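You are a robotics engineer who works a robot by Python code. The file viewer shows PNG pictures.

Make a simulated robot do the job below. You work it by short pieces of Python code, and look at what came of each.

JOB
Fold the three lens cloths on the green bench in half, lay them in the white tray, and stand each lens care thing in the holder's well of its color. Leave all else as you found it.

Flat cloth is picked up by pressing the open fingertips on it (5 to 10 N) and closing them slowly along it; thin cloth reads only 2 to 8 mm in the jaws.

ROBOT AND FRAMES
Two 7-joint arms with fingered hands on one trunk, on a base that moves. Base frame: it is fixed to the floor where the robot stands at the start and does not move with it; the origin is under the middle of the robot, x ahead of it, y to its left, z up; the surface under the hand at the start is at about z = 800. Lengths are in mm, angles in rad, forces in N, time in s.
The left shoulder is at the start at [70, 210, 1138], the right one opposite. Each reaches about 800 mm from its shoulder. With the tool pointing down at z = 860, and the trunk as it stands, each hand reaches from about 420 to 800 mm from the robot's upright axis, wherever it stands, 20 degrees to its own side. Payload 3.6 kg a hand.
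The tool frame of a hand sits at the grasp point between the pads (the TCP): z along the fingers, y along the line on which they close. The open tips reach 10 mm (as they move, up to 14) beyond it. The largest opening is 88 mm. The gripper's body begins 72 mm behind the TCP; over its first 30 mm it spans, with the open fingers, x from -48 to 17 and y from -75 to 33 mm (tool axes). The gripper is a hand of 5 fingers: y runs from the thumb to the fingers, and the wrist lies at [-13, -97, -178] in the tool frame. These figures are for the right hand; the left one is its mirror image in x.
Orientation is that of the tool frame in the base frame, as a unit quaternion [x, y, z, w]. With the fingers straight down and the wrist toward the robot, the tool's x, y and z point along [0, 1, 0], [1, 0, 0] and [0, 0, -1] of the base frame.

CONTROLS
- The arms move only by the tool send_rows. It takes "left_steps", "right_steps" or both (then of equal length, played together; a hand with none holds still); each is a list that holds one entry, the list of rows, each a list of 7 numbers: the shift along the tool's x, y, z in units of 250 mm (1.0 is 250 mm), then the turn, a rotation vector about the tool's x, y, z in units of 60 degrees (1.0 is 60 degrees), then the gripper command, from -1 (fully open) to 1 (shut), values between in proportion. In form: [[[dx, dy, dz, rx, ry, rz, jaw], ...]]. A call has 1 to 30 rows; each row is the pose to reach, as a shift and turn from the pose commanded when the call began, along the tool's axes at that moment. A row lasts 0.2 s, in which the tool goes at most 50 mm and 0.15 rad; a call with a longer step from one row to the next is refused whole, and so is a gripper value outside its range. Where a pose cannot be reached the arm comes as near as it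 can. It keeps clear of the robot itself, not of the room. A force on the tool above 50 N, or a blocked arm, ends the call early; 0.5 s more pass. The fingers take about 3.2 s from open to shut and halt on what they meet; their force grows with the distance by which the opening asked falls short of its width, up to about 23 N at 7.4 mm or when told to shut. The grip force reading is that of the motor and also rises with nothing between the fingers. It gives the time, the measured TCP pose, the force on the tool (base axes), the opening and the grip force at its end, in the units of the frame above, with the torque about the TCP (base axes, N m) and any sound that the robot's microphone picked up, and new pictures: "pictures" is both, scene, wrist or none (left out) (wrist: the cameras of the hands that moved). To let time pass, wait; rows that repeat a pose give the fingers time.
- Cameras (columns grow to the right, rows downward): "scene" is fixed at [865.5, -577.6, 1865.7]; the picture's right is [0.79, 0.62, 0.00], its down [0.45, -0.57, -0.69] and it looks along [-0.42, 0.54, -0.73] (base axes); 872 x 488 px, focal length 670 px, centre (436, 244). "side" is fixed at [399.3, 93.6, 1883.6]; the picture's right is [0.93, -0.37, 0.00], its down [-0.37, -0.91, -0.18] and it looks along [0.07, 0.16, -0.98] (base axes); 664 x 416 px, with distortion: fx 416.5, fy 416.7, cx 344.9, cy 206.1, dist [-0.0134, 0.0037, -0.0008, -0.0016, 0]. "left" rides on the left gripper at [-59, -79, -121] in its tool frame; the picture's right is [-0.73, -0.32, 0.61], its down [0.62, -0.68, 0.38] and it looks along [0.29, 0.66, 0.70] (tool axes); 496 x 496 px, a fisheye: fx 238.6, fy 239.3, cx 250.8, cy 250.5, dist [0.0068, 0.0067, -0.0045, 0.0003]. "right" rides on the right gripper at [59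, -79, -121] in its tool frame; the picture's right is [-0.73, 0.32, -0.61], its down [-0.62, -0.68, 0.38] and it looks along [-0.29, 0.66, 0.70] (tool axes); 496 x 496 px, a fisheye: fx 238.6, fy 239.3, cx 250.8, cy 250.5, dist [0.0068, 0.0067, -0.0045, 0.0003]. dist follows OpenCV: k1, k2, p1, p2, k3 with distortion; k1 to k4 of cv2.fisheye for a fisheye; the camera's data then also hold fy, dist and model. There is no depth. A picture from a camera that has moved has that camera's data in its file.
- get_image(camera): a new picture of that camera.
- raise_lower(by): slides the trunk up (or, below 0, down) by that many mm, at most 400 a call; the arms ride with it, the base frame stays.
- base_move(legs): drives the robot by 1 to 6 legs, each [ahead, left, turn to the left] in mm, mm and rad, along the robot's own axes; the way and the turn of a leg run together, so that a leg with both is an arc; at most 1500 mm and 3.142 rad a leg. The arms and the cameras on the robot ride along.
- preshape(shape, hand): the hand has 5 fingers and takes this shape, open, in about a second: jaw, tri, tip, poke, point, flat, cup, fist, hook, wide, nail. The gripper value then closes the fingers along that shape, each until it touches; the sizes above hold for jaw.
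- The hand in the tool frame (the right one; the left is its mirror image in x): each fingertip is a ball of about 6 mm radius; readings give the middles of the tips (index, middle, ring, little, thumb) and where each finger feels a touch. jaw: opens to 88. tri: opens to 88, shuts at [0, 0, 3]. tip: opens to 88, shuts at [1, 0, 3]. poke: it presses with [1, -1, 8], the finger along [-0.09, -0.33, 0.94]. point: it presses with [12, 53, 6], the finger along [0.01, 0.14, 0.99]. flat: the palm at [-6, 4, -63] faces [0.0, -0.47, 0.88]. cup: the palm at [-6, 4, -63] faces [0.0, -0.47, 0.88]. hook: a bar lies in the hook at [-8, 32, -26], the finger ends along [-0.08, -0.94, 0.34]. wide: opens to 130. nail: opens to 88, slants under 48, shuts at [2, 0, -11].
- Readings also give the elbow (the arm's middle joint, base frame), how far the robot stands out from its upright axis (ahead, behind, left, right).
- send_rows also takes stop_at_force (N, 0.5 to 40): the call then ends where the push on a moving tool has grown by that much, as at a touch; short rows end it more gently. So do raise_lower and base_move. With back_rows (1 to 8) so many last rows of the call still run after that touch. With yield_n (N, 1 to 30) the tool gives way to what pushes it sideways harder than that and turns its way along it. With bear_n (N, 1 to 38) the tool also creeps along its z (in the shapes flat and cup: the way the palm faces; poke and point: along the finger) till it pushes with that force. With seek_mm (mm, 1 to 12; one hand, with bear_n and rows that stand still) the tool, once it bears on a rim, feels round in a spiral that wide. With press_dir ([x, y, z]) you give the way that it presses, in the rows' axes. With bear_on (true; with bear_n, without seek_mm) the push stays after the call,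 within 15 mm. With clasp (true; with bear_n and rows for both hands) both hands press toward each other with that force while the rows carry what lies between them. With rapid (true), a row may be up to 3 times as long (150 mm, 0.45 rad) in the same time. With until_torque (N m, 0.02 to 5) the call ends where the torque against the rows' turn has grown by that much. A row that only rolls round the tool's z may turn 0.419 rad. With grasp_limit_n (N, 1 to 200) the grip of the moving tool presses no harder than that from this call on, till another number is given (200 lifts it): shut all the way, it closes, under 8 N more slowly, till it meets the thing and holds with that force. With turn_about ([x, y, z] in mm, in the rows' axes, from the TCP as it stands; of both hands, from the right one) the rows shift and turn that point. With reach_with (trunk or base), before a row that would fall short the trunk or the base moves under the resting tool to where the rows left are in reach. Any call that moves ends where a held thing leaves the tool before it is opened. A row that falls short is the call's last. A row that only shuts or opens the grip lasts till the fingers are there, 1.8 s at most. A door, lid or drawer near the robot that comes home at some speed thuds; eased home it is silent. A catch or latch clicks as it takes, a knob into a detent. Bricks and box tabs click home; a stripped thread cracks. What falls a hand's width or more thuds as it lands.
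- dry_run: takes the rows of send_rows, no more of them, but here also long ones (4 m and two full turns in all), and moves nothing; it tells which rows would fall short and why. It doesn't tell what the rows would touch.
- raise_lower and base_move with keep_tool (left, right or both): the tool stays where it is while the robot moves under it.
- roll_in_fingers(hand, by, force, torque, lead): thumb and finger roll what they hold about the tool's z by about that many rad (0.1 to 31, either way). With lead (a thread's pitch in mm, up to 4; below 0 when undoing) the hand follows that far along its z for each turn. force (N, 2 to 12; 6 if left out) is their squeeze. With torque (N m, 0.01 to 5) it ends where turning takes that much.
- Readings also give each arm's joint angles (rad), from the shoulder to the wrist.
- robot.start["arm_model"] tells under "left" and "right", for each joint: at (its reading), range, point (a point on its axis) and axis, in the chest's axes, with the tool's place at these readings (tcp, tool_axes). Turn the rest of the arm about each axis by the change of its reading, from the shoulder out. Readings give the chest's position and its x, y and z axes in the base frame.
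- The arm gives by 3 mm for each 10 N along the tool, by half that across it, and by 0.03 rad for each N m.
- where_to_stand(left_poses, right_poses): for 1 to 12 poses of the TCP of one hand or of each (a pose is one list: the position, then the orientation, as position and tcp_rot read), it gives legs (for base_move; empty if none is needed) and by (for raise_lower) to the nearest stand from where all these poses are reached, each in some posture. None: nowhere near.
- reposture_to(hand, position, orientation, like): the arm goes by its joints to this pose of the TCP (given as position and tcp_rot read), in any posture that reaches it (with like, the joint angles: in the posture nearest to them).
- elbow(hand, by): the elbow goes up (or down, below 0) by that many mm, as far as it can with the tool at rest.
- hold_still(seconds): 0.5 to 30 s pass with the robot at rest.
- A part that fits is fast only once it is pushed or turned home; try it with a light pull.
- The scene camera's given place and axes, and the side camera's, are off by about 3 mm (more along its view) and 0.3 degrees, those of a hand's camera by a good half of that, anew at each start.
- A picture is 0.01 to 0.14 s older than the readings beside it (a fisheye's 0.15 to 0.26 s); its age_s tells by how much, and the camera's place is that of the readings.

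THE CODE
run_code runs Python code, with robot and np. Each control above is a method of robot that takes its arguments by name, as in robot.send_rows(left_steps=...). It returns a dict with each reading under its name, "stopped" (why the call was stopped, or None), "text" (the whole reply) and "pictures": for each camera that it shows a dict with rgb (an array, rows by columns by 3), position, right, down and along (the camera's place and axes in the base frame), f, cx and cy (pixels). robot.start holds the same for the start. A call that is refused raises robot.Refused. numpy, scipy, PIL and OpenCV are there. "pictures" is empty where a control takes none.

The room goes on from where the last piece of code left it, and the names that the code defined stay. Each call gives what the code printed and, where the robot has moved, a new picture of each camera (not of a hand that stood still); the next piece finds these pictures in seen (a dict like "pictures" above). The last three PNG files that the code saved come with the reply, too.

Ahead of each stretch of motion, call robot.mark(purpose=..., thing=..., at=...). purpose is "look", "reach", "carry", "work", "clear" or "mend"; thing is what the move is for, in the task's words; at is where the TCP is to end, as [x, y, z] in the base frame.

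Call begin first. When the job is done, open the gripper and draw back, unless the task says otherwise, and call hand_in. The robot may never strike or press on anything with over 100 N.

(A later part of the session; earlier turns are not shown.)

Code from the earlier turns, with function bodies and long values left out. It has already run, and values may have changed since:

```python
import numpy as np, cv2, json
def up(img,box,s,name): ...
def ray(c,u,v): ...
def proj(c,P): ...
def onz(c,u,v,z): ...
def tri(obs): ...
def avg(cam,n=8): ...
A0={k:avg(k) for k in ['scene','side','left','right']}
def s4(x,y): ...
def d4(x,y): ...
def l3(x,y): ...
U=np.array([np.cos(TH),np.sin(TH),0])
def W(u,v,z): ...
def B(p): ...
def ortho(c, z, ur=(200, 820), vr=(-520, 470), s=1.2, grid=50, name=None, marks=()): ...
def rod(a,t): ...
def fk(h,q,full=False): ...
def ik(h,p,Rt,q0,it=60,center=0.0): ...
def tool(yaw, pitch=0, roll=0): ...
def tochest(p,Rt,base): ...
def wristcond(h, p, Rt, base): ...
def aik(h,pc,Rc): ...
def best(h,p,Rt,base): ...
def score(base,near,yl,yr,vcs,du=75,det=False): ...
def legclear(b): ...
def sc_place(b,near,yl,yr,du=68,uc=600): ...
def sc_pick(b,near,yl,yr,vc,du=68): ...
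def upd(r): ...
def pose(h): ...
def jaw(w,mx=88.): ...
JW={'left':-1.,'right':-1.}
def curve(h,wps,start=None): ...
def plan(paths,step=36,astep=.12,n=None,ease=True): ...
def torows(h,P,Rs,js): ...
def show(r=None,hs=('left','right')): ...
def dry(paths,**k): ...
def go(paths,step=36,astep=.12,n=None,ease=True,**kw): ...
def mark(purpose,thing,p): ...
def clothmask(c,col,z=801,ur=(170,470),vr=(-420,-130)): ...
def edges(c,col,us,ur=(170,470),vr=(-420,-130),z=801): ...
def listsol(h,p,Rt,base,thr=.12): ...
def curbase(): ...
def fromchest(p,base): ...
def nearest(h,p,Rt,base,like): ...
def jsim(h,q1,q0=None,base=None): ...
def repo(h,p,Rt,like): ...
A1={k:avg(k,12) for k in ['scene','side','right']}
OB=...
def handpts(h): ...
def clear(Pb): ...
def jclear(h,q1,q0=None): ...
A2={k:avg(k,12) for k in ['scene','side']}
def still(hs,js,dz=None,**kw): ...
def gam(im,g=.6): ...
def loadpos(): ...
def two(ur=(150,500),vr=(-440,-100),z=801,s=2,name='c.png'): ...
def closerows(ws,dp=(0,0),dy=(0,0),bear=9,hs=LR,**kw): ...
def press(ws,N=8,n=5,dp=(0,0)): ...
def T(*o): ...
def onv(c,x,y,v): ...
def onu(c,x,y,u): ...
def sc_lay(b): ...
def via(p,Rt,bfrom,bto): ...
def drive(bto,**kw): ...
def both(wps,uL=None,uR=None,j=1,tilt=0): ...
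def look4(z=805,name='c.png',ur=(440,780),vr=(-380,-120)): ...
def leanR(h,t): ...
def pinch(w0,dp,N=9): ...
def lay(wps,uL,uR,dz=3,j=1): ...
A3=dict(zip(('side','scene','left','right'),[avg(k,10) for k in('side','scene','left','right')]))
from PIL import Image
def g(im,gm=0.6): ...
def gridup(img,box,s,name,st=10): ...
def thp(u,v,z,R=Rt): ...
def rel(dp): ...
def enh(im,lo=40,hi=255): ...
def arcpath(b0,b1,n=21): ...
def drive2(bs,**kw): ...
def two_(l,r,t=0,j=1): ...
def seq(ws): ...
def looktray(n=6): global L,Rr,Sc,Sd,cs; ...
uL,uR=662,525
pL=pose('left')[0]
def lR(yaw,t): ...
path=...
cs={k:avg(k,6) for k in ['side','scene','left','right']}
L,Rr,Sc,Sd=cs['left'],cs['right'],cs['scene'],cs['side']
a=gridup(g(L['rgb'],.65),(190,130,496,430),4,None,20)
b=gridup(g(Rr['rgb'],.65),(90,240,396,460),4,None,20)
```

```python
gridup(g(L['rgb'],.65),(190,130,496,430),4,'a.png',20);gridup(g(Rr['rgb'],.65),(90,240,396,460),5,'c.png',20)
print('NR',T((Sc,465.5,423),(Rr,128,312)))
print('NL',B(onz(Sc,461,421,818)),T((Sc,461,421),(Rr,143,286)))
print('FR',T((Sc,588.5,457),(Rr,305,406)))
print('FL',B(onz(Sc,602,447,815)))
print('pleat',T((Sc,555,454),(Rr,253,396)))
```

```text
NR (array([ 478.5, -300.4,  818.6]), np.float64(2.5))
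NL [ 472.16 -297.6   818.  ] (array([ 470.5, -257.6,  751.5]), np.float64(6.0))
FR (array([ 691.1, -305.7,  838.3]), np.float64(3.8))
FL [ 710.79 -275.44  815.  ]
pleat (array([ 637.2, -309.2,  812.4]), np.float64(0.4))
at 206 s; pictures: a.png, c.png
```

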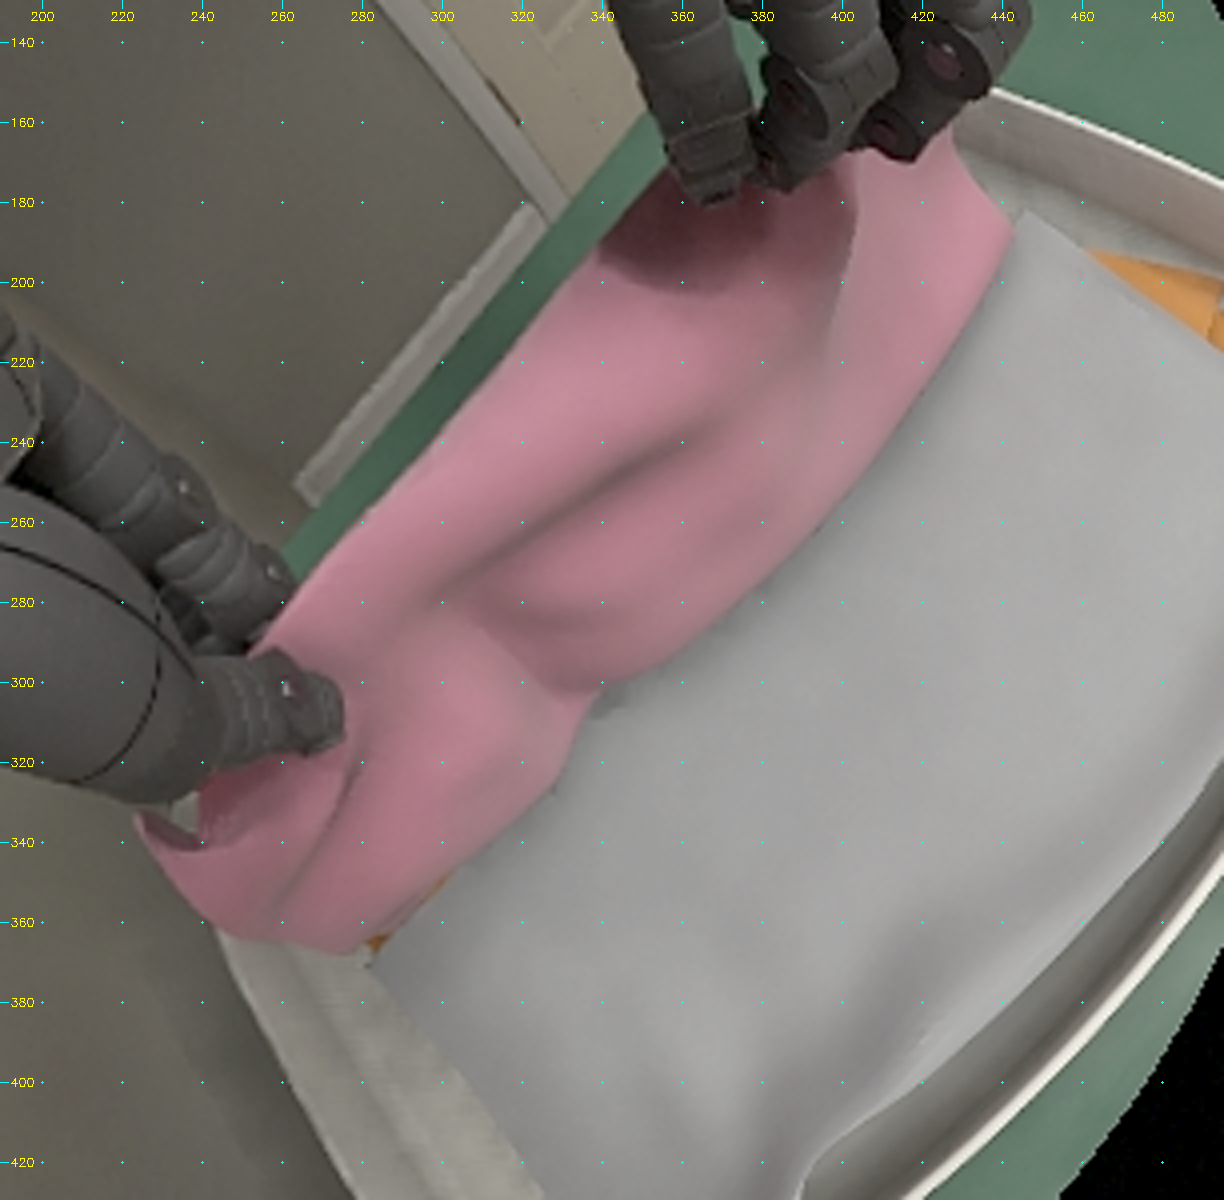

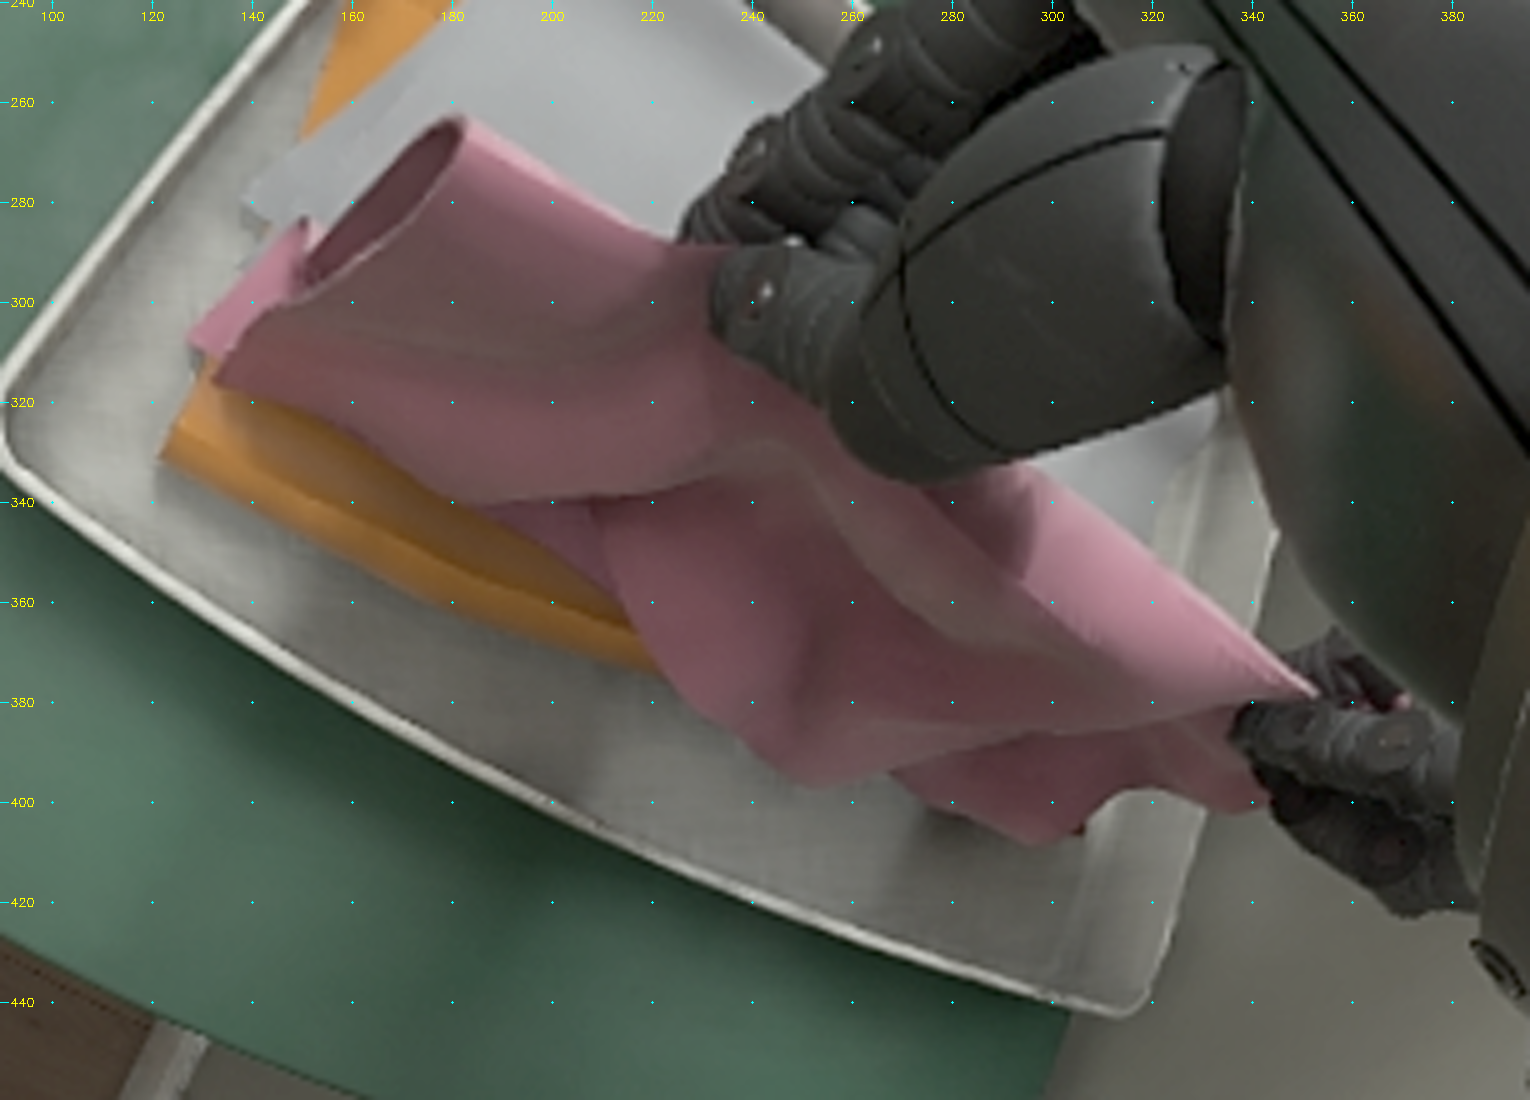

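```python
path={'left':[(W(662,-253,890),lR(-98,-7),1),(W(663,-223,864),lR(-93,-10),1),(W(663,-203,838),lR(-90,-14),1)],
      'right':[(W(525,-248,892),lR(90,-7),1),(W(525,-225,865),lR(90,-10),1),(W(525,-207,838),lR(90,-14),1)]}
r=go(path,step=10)
show()
looktray()
```

```text
t 210.0 stopped None base [126.26 -31.81] -24.7 chest z 1146.8
left [ 662.11 -202.89  838.1 ] yaw -89.8 z [0.001, -0.241, -0.971] F [ 0.71 -0.93 -0.3 ] w 0.0 g 23.0 q [ 1.03  0.69 -1.26  1.53  1.59 -0.69 -0.57] el [ 546.  197. 1022.]
right [ 524.25 -207.99  838.4 ] yaw 90.0 z [0.002, -0.243, -0.97] F [ 2.53 -0.14  0.2 ] w 1.0 g 23.0 q [ 1.53  0.37 -1.87  1.65  1.81 -0.97 -0.84] el [ 332. -450. 1127.]
at 210 s; pictures: scene, right, left, side, a.png, b.png, c.png
```

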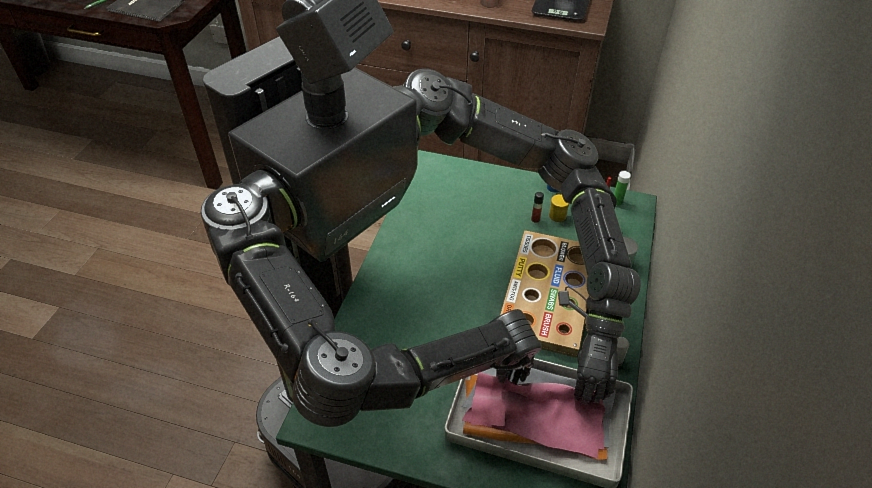

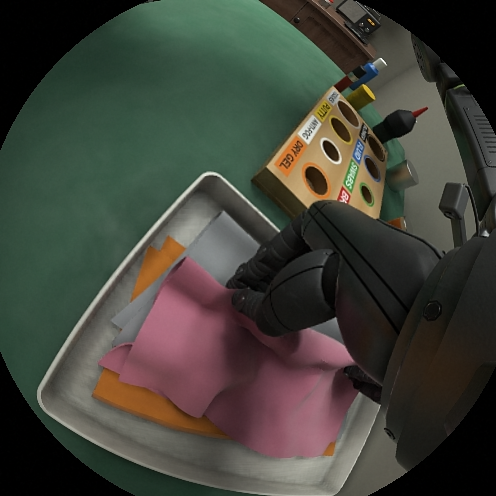

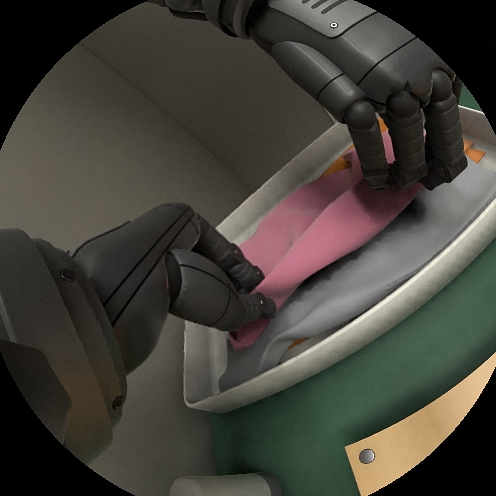

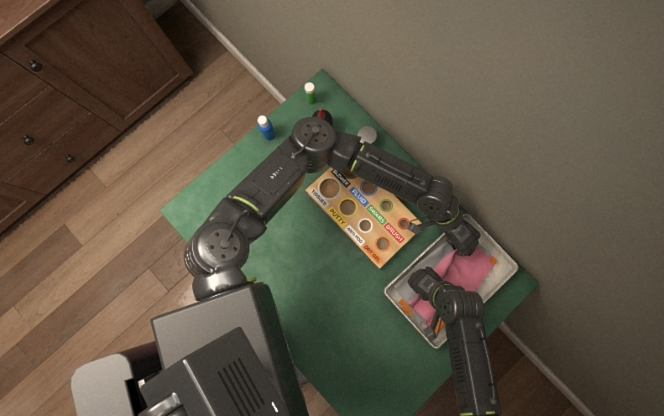

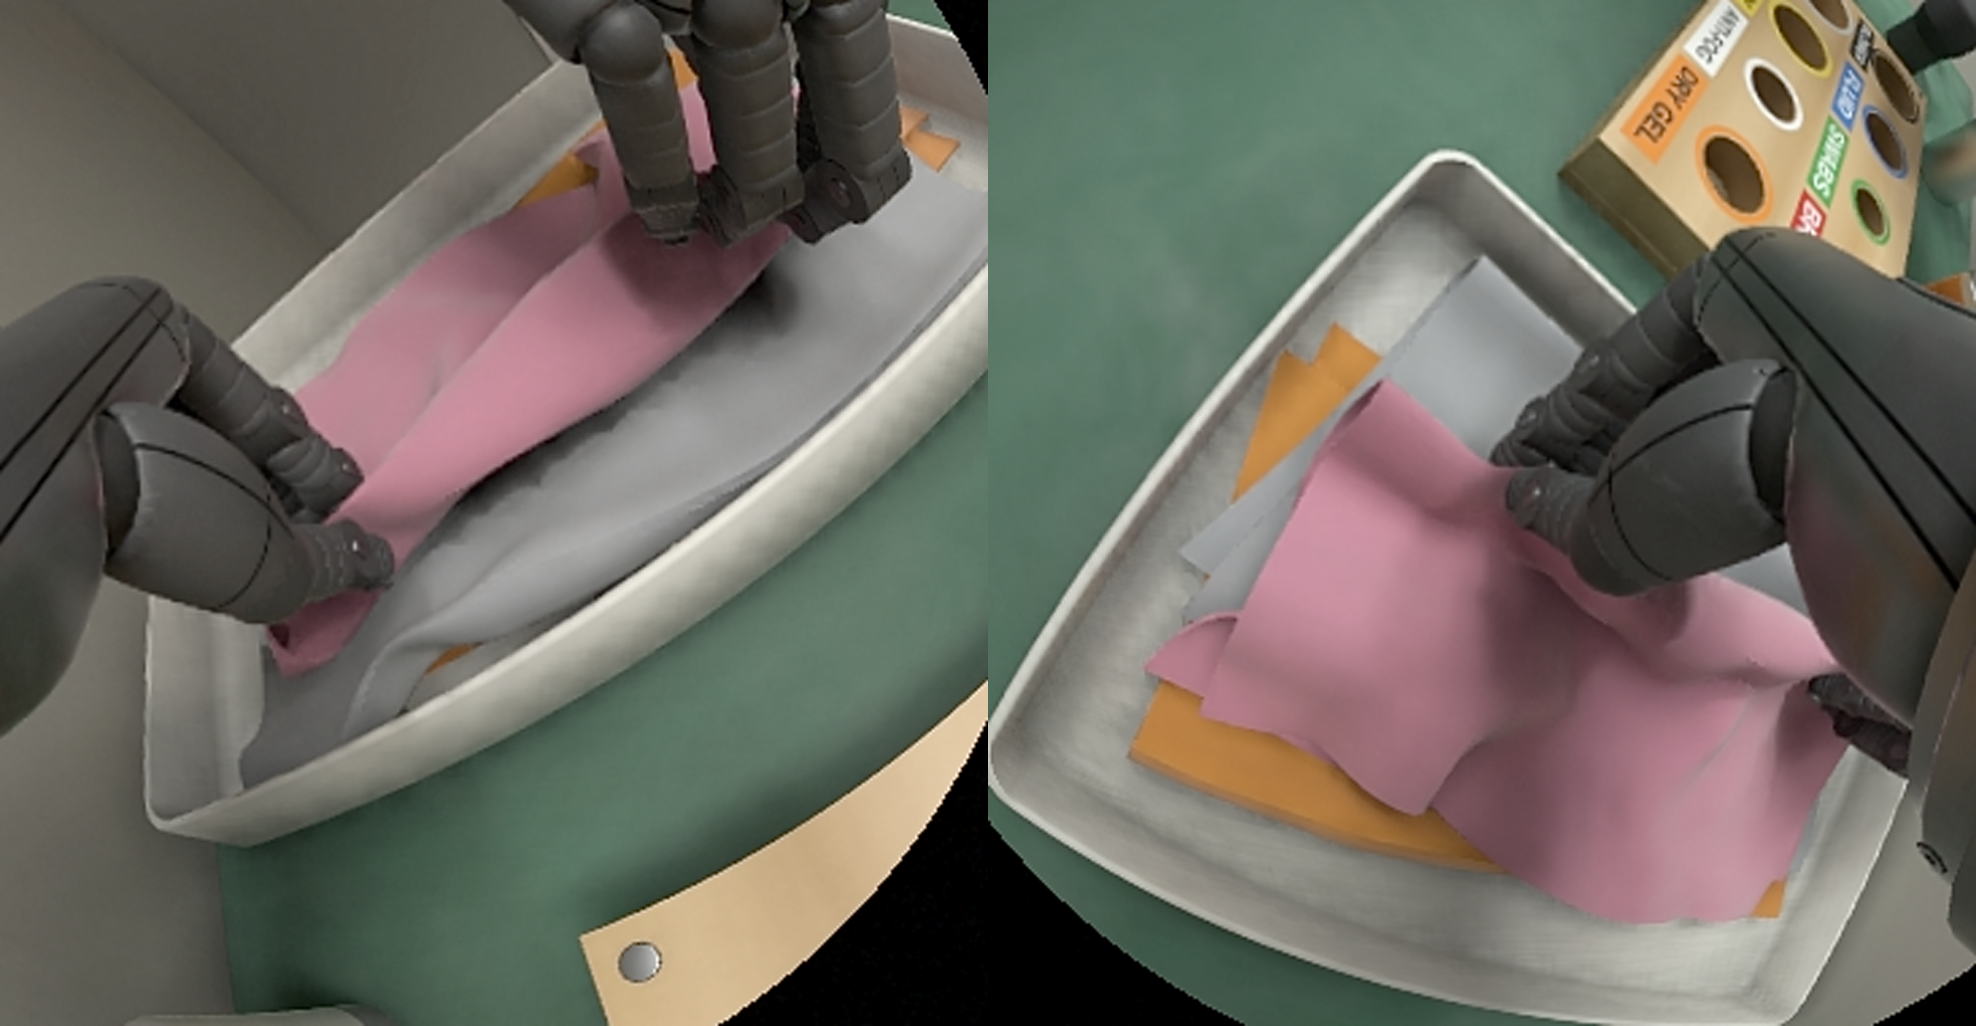

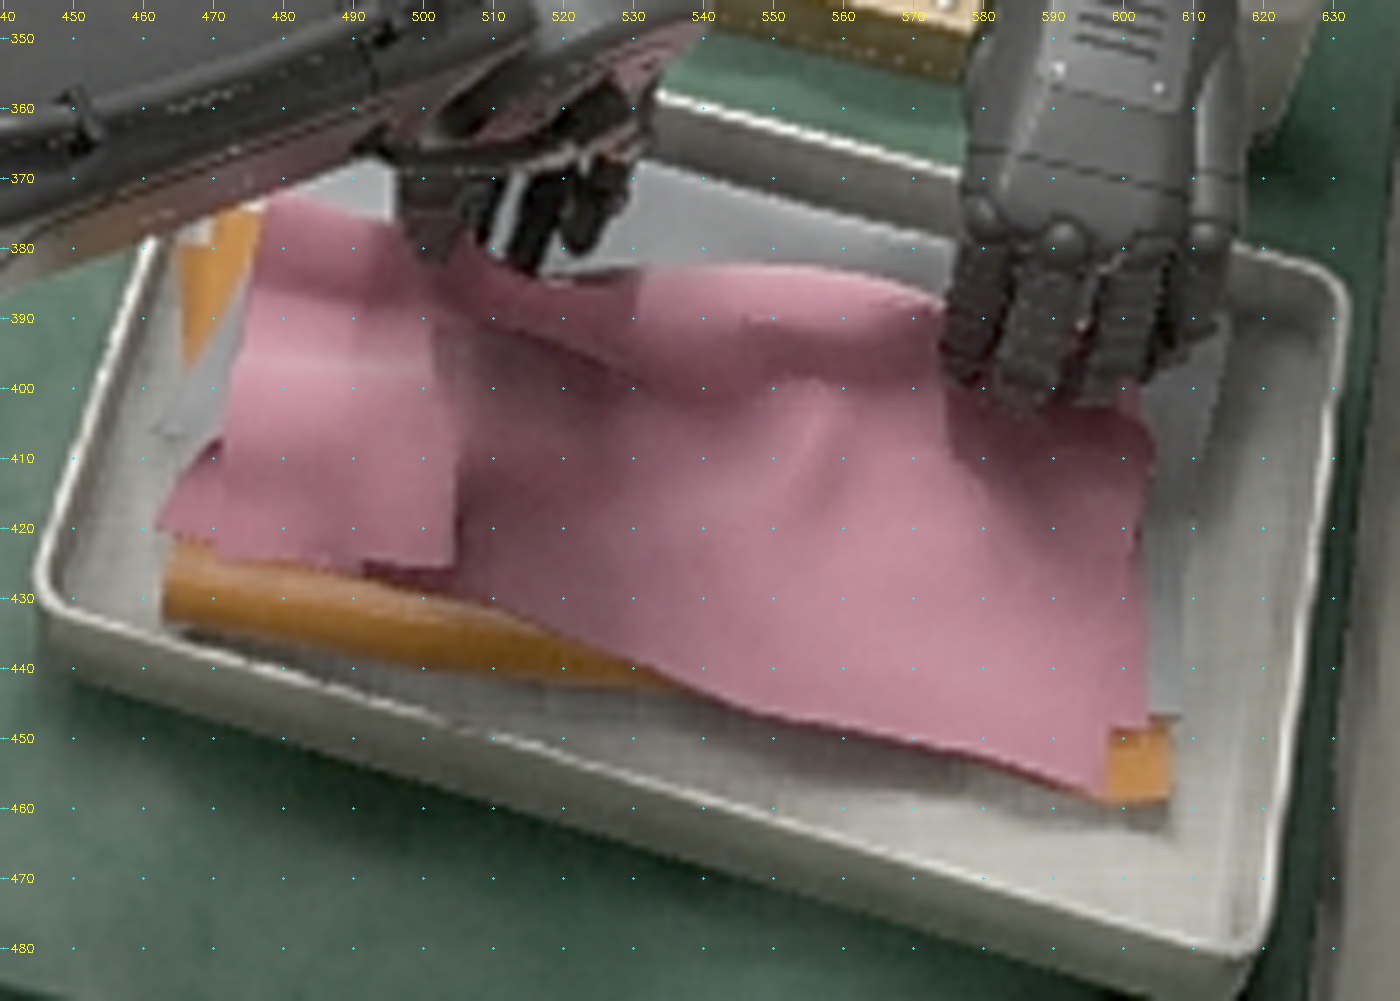

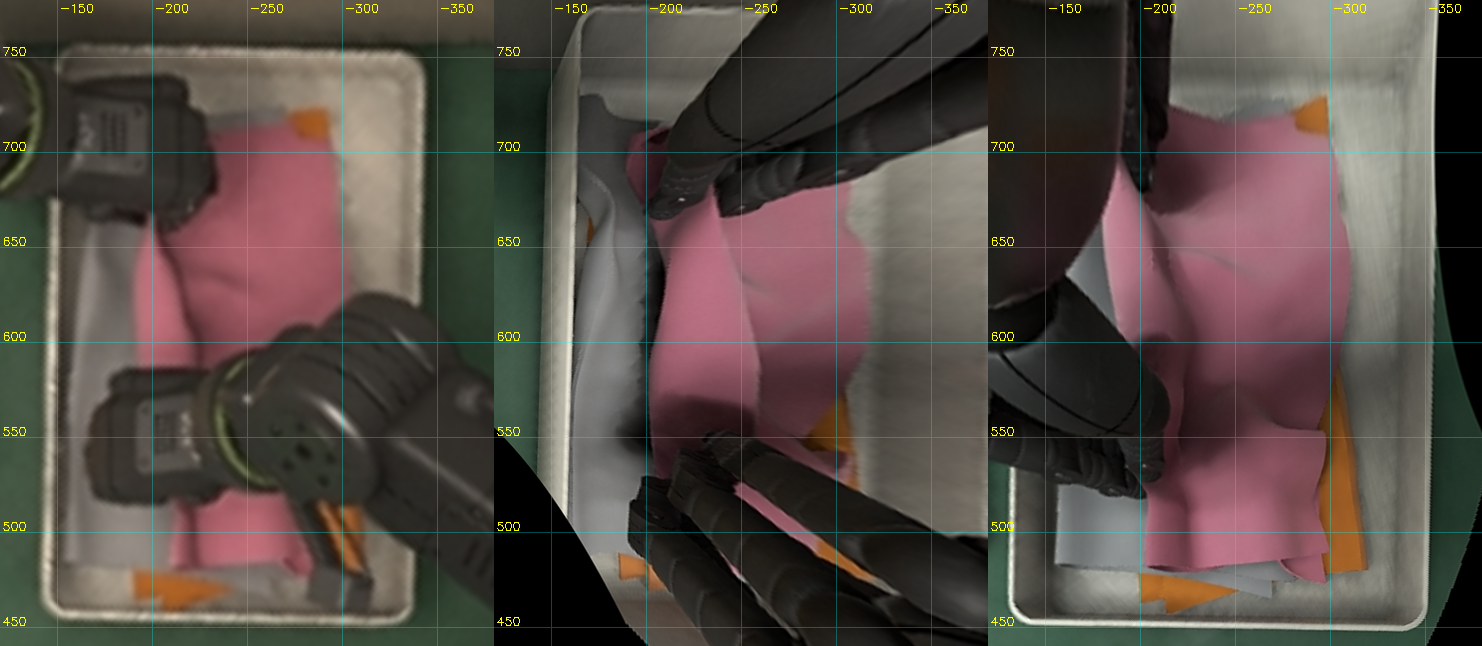

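```python
mark('carry','pink lens cloth',W(663,-194,836))
path={'left':[(W(664,-194,836),lR(-90,-16),1)],'right':[(W(524,-197,836),lR(90,-16),1)]}
r=go(path,n=2)
mark('clear','pink lens cloth',W(663,-196,862))
path={'left':[(W(664,-194,838),lR(-90,-15),jaw(8)),(W(664,-194,846),lR(-90,-13),jaw(20)),(W(664,-196,864),lR(-90,-9),jaw(36))],
      'right':[(W(524,-197,839),lR(90,-15),jaw(8)),(W(524,-198,848),lR(90,-13),jaw(20)),(W(524,-200,866),lR(90,-9),jaw(36))]}
def gorows(path,counts,**kw):
    # rows with a given count per segment (linear), both hands
    from scipy.spatial.transform import Rotation as Ro, Slerp
    a={}
    for h in path:
        p,Rm=pose(h);j=JW[h];P=[];Rs=[];J=[]
        for (q,Rq,jq),n in zip(path[h],counts):
            Rq=Rm if Rq is None else Rq;jq=j if jq is None else jq
            sl=Slerp([0,1],Ro.from_matrix([Rm,Rq]))
            for i in range(1,n+1):
                s=i/n;P.append(p+(q-p)*s);Rs.append(sl(s).as_matrix());J.append(j+(jq-j)*s)
            p,Rm,j=q,Rq,jq
        a[h+'_steps']=[torows(h,P,Rs,J)];JW[h]=float(j)
    return upd(robot.send_rows(**a,**kw))
r=gorows(path,[3,3,3])
show()
looktray()
```

```text
t 213.2 stopped None base [126.26 -31.81] -24.7 chest z 1147.1
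left [ 664.48 -196.08  863.6 ] yaw -90.1 z [-0.0, -0.16, -0.987] F [ 0.56 -0.76 -0.1 ] w 36.0 g 0.1 q [ 1.12  0.7  -1.3   1.56  1.56 -0.79 -0.47] el [ 555.  196. 1044.]
right [ 523.7  -200.14  865.7 ] yaw 90.1 z [-0.001, -0.154, -0.988] F [ 1.19 -0.26 -0.7 ] w 34.0 g 0.0 q [ 1.54  0.41 -1.81  1.67  1.9  -0.98 -0.89] el [ 325. -459. 1131.]
at 213 s; pictures: scene, right, left, side, a.png, b.png, c.png
```

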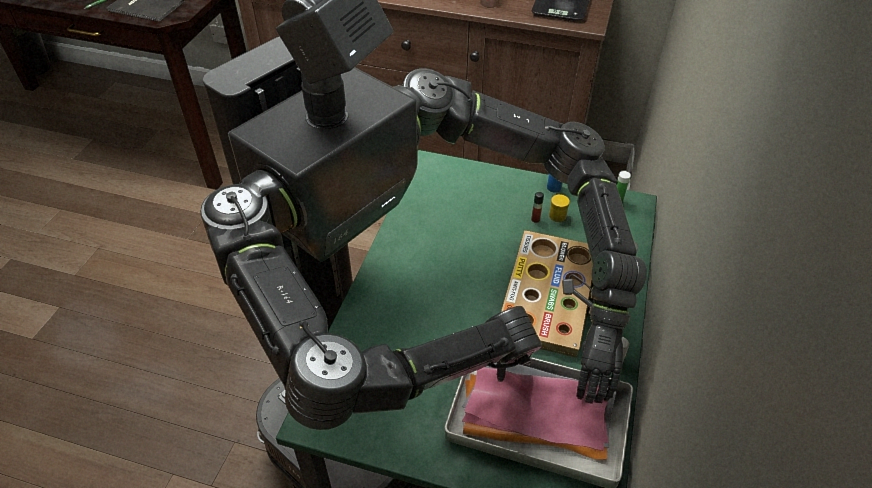

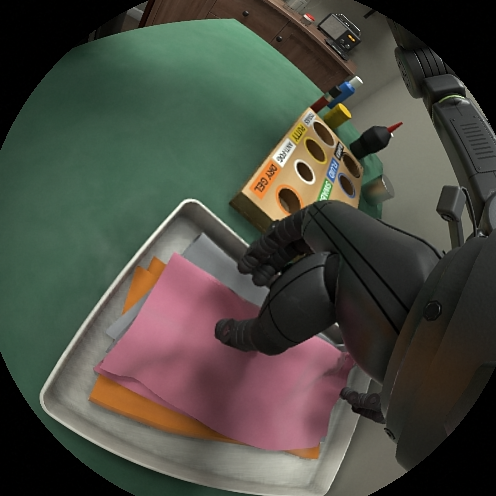

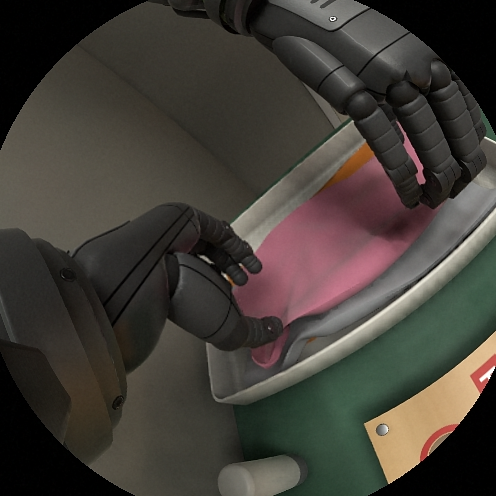

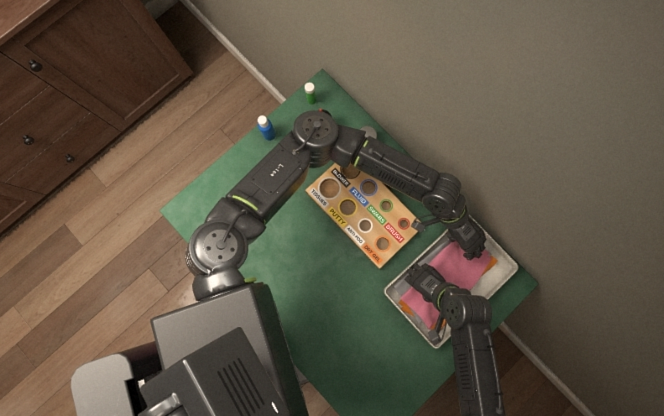

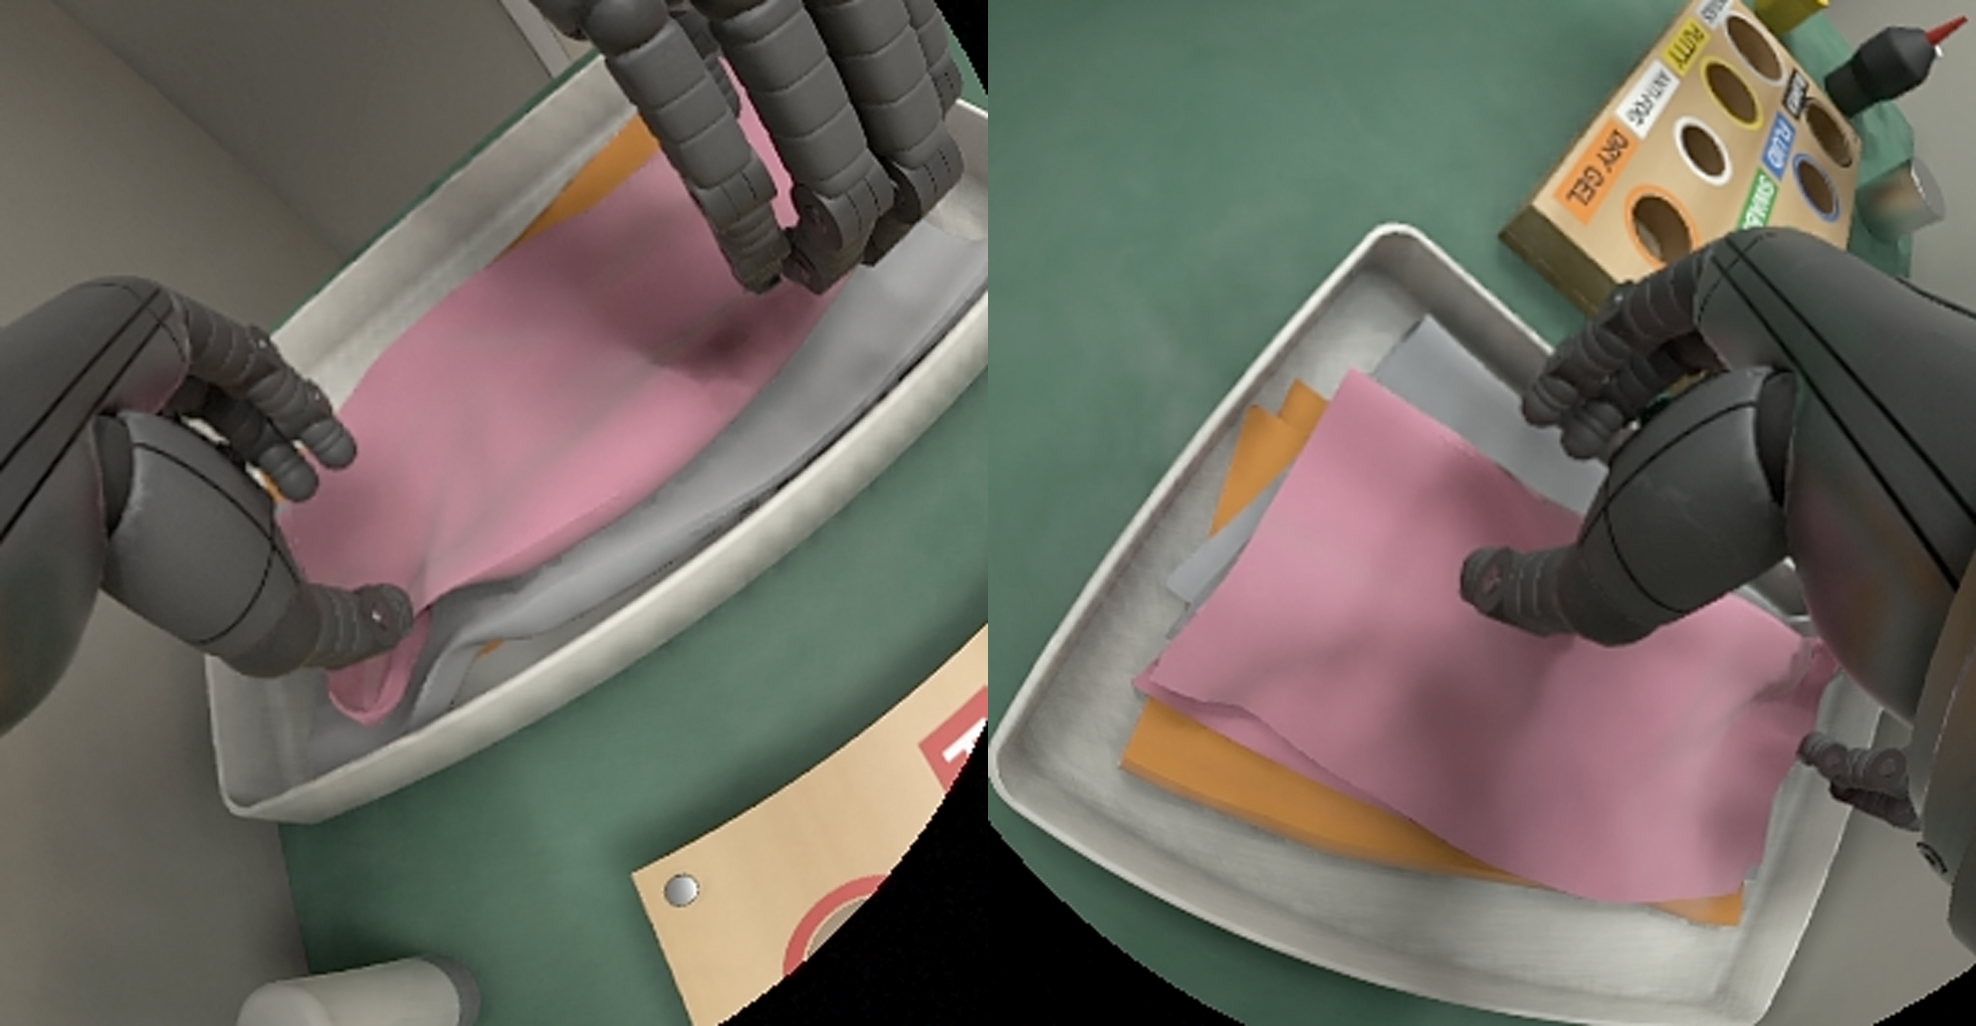

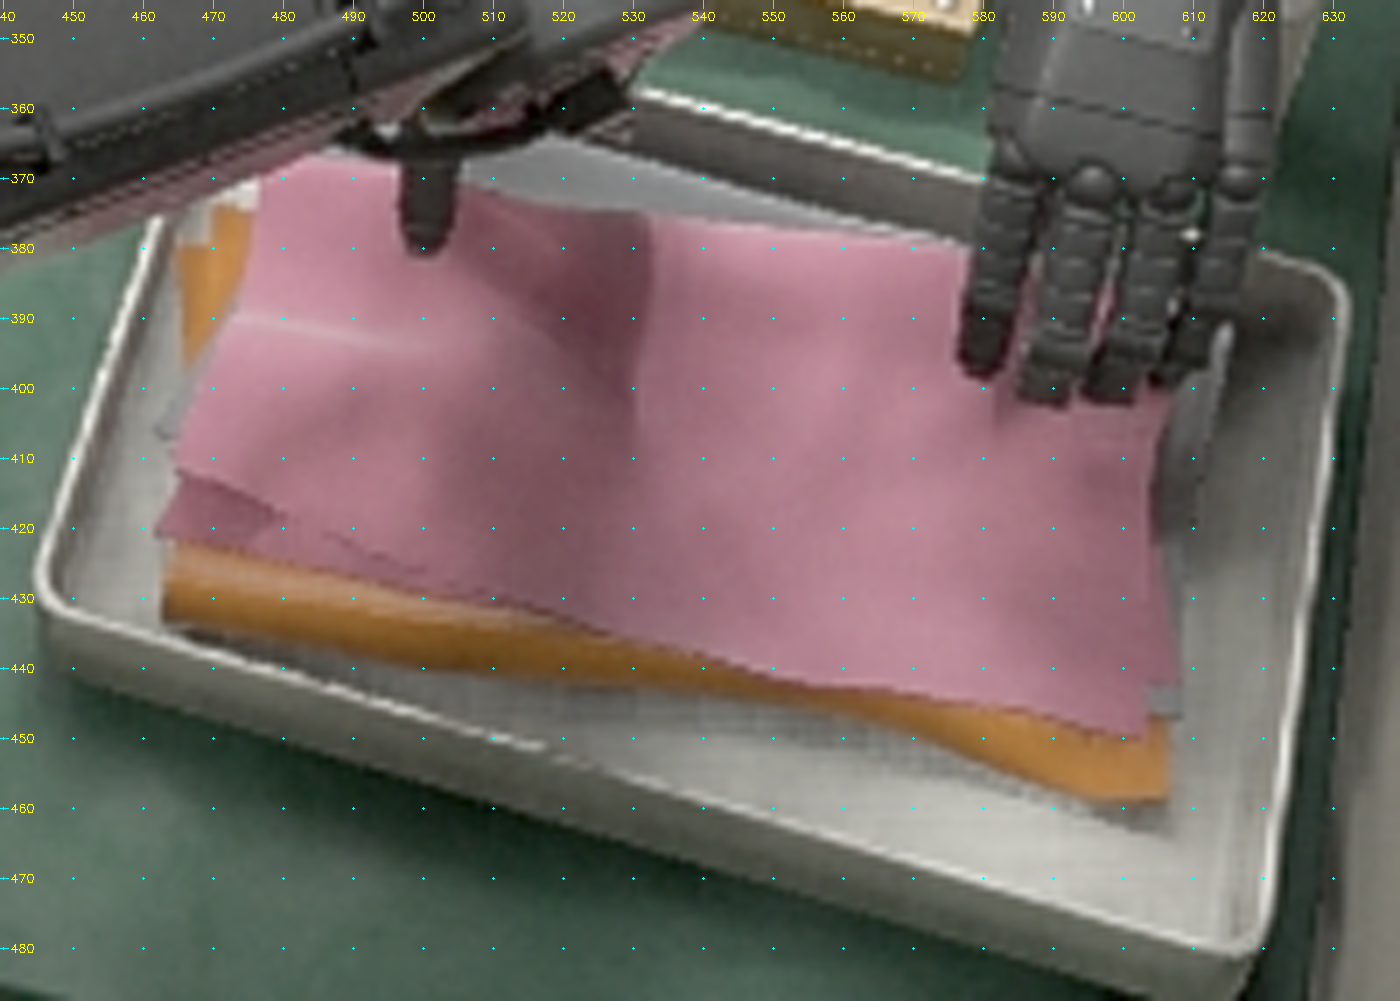

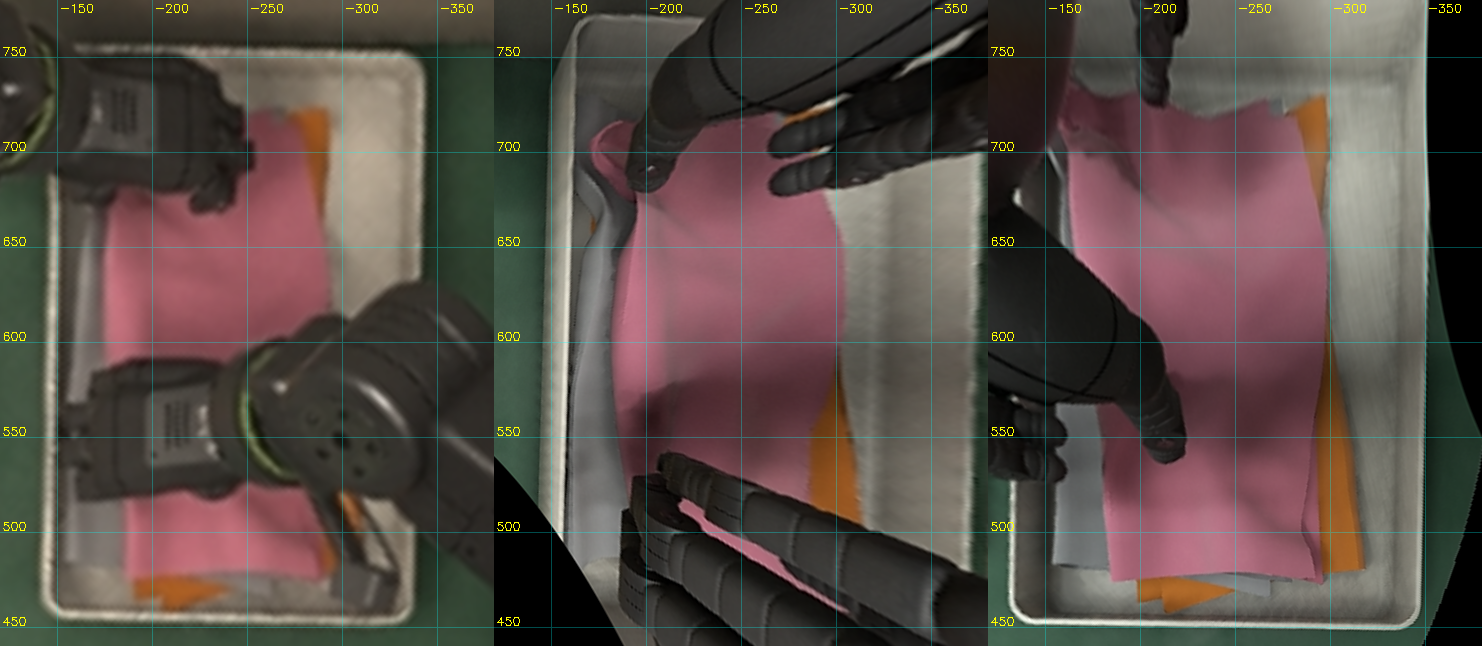

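```python
A4=dict(cs)
for n,A in [('A0',A0),('A1',A1),('A2',A2),('A3',A3),('A4',A4)]:
    print(n,type(A),[ (k,B(np.array(v['position'])).round().tolist()) for k,v in (A.items() if isinstance(A,dict) else enumerate(A))])
print(OB)
print({k:v for k,v in L.items() if k!='rgb'})
```

```text
A0 <class 'dict'> [('scene', [592.0, -856.0, 1866.0]), ('side', [406.0, -60.0, 1884.0]), ('left', [356.0, 257.0, 1089.0]), ('right', [492.0, -84.0, 1112.0])]
A1 <class 'dict'> [('scene', [592.0, -856.0, 1866.0]), ('side', [406.0, -60.0, 1884.0]), ('right', [191.0, -350.0, 1011.0]), ('left', [356.0, 256.0, 1090.0])]
A2 <class 'dict'> [('scene', [592.0, -856.0, 1866.0]), ('side', [406.0, -60.0, 1884.0]), ('left', [326.0, -196.0, 1086.0])]
A3 <class 'dict'> [('side', [406.0, -60.0, 1884.0]), ('scene', [592.0, -856.0, 1866.0]), ('left', [330.0, 355.0, 1039.0]), ('right', [193.0, 198.0, 1040.0])]
A4 <class 'dict'> [('side', [406.0, -60.0, 1884.0]), ('scene', [592.0, -856.0, 1866.0]), ('left', [606.0, -97.0, 970.0]), ('right', [465.0, -260.0, 997.0])]
{'blue': (366, 521, 17, 112), 'red': (246, 503, 10, 90), 'yellow': (274, 549, 21, 55), 'black': (277, 642, 28, 140), 'green': (362, 678, 12, 100), 'silver': (171, 704, 25, 58), 'orange': (10, 689, 15, 52), 'white': (-82, 719, 13, 62)}
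{'position': array([599.5, 132.5, 969.6]), 'right': array([-0.76, -0.06, -0.65]), 'down': array([ 0.36,  0.8 , -0.49]), 'along': array([ 0.55, -0.6 , -0.58]), 'f': 238.6, 'cx': 250.8, 'cy': 250.5, 'fy': 239.3, 'dist': array([ 0.01,  0.01, -0.  ,  0.  ]), 'model': 'fisheye', 'age_s': 0.24}
at 213 s; pictures: none, as the robot has not moved
```

```python
views=[('A1sc',A1['scene']),('A1sd',A1['side']),('A0L',A0['left']),('A0R',A0['right']),('A2L',A2['left']),('A4R',A4['right'])]
o=[]
for n,c in views:
    im=ortho(c,827,ur=(470,670),vr=(-115,200),s=2.0,grid=50).copy();cv2.putText(im,n,(250,395),0,.7,(255,255,255),2);o.append(im)
Image.fromarray(np.vstack([np.hstack(o[:3]),np.hstack(o[3:])])).save('a.png')
gridup(g(A1['scene']['rgb'],.75),(510,135,660,380),6,'b.png',10)
print(repr(L['right'].tolist()),L['position'].tolist())
```

```text
[-0.7568, -0.06, -0.6508] [599.5, 132.5, 969.6]
at 213 s; pictures: a.png, b.png
```

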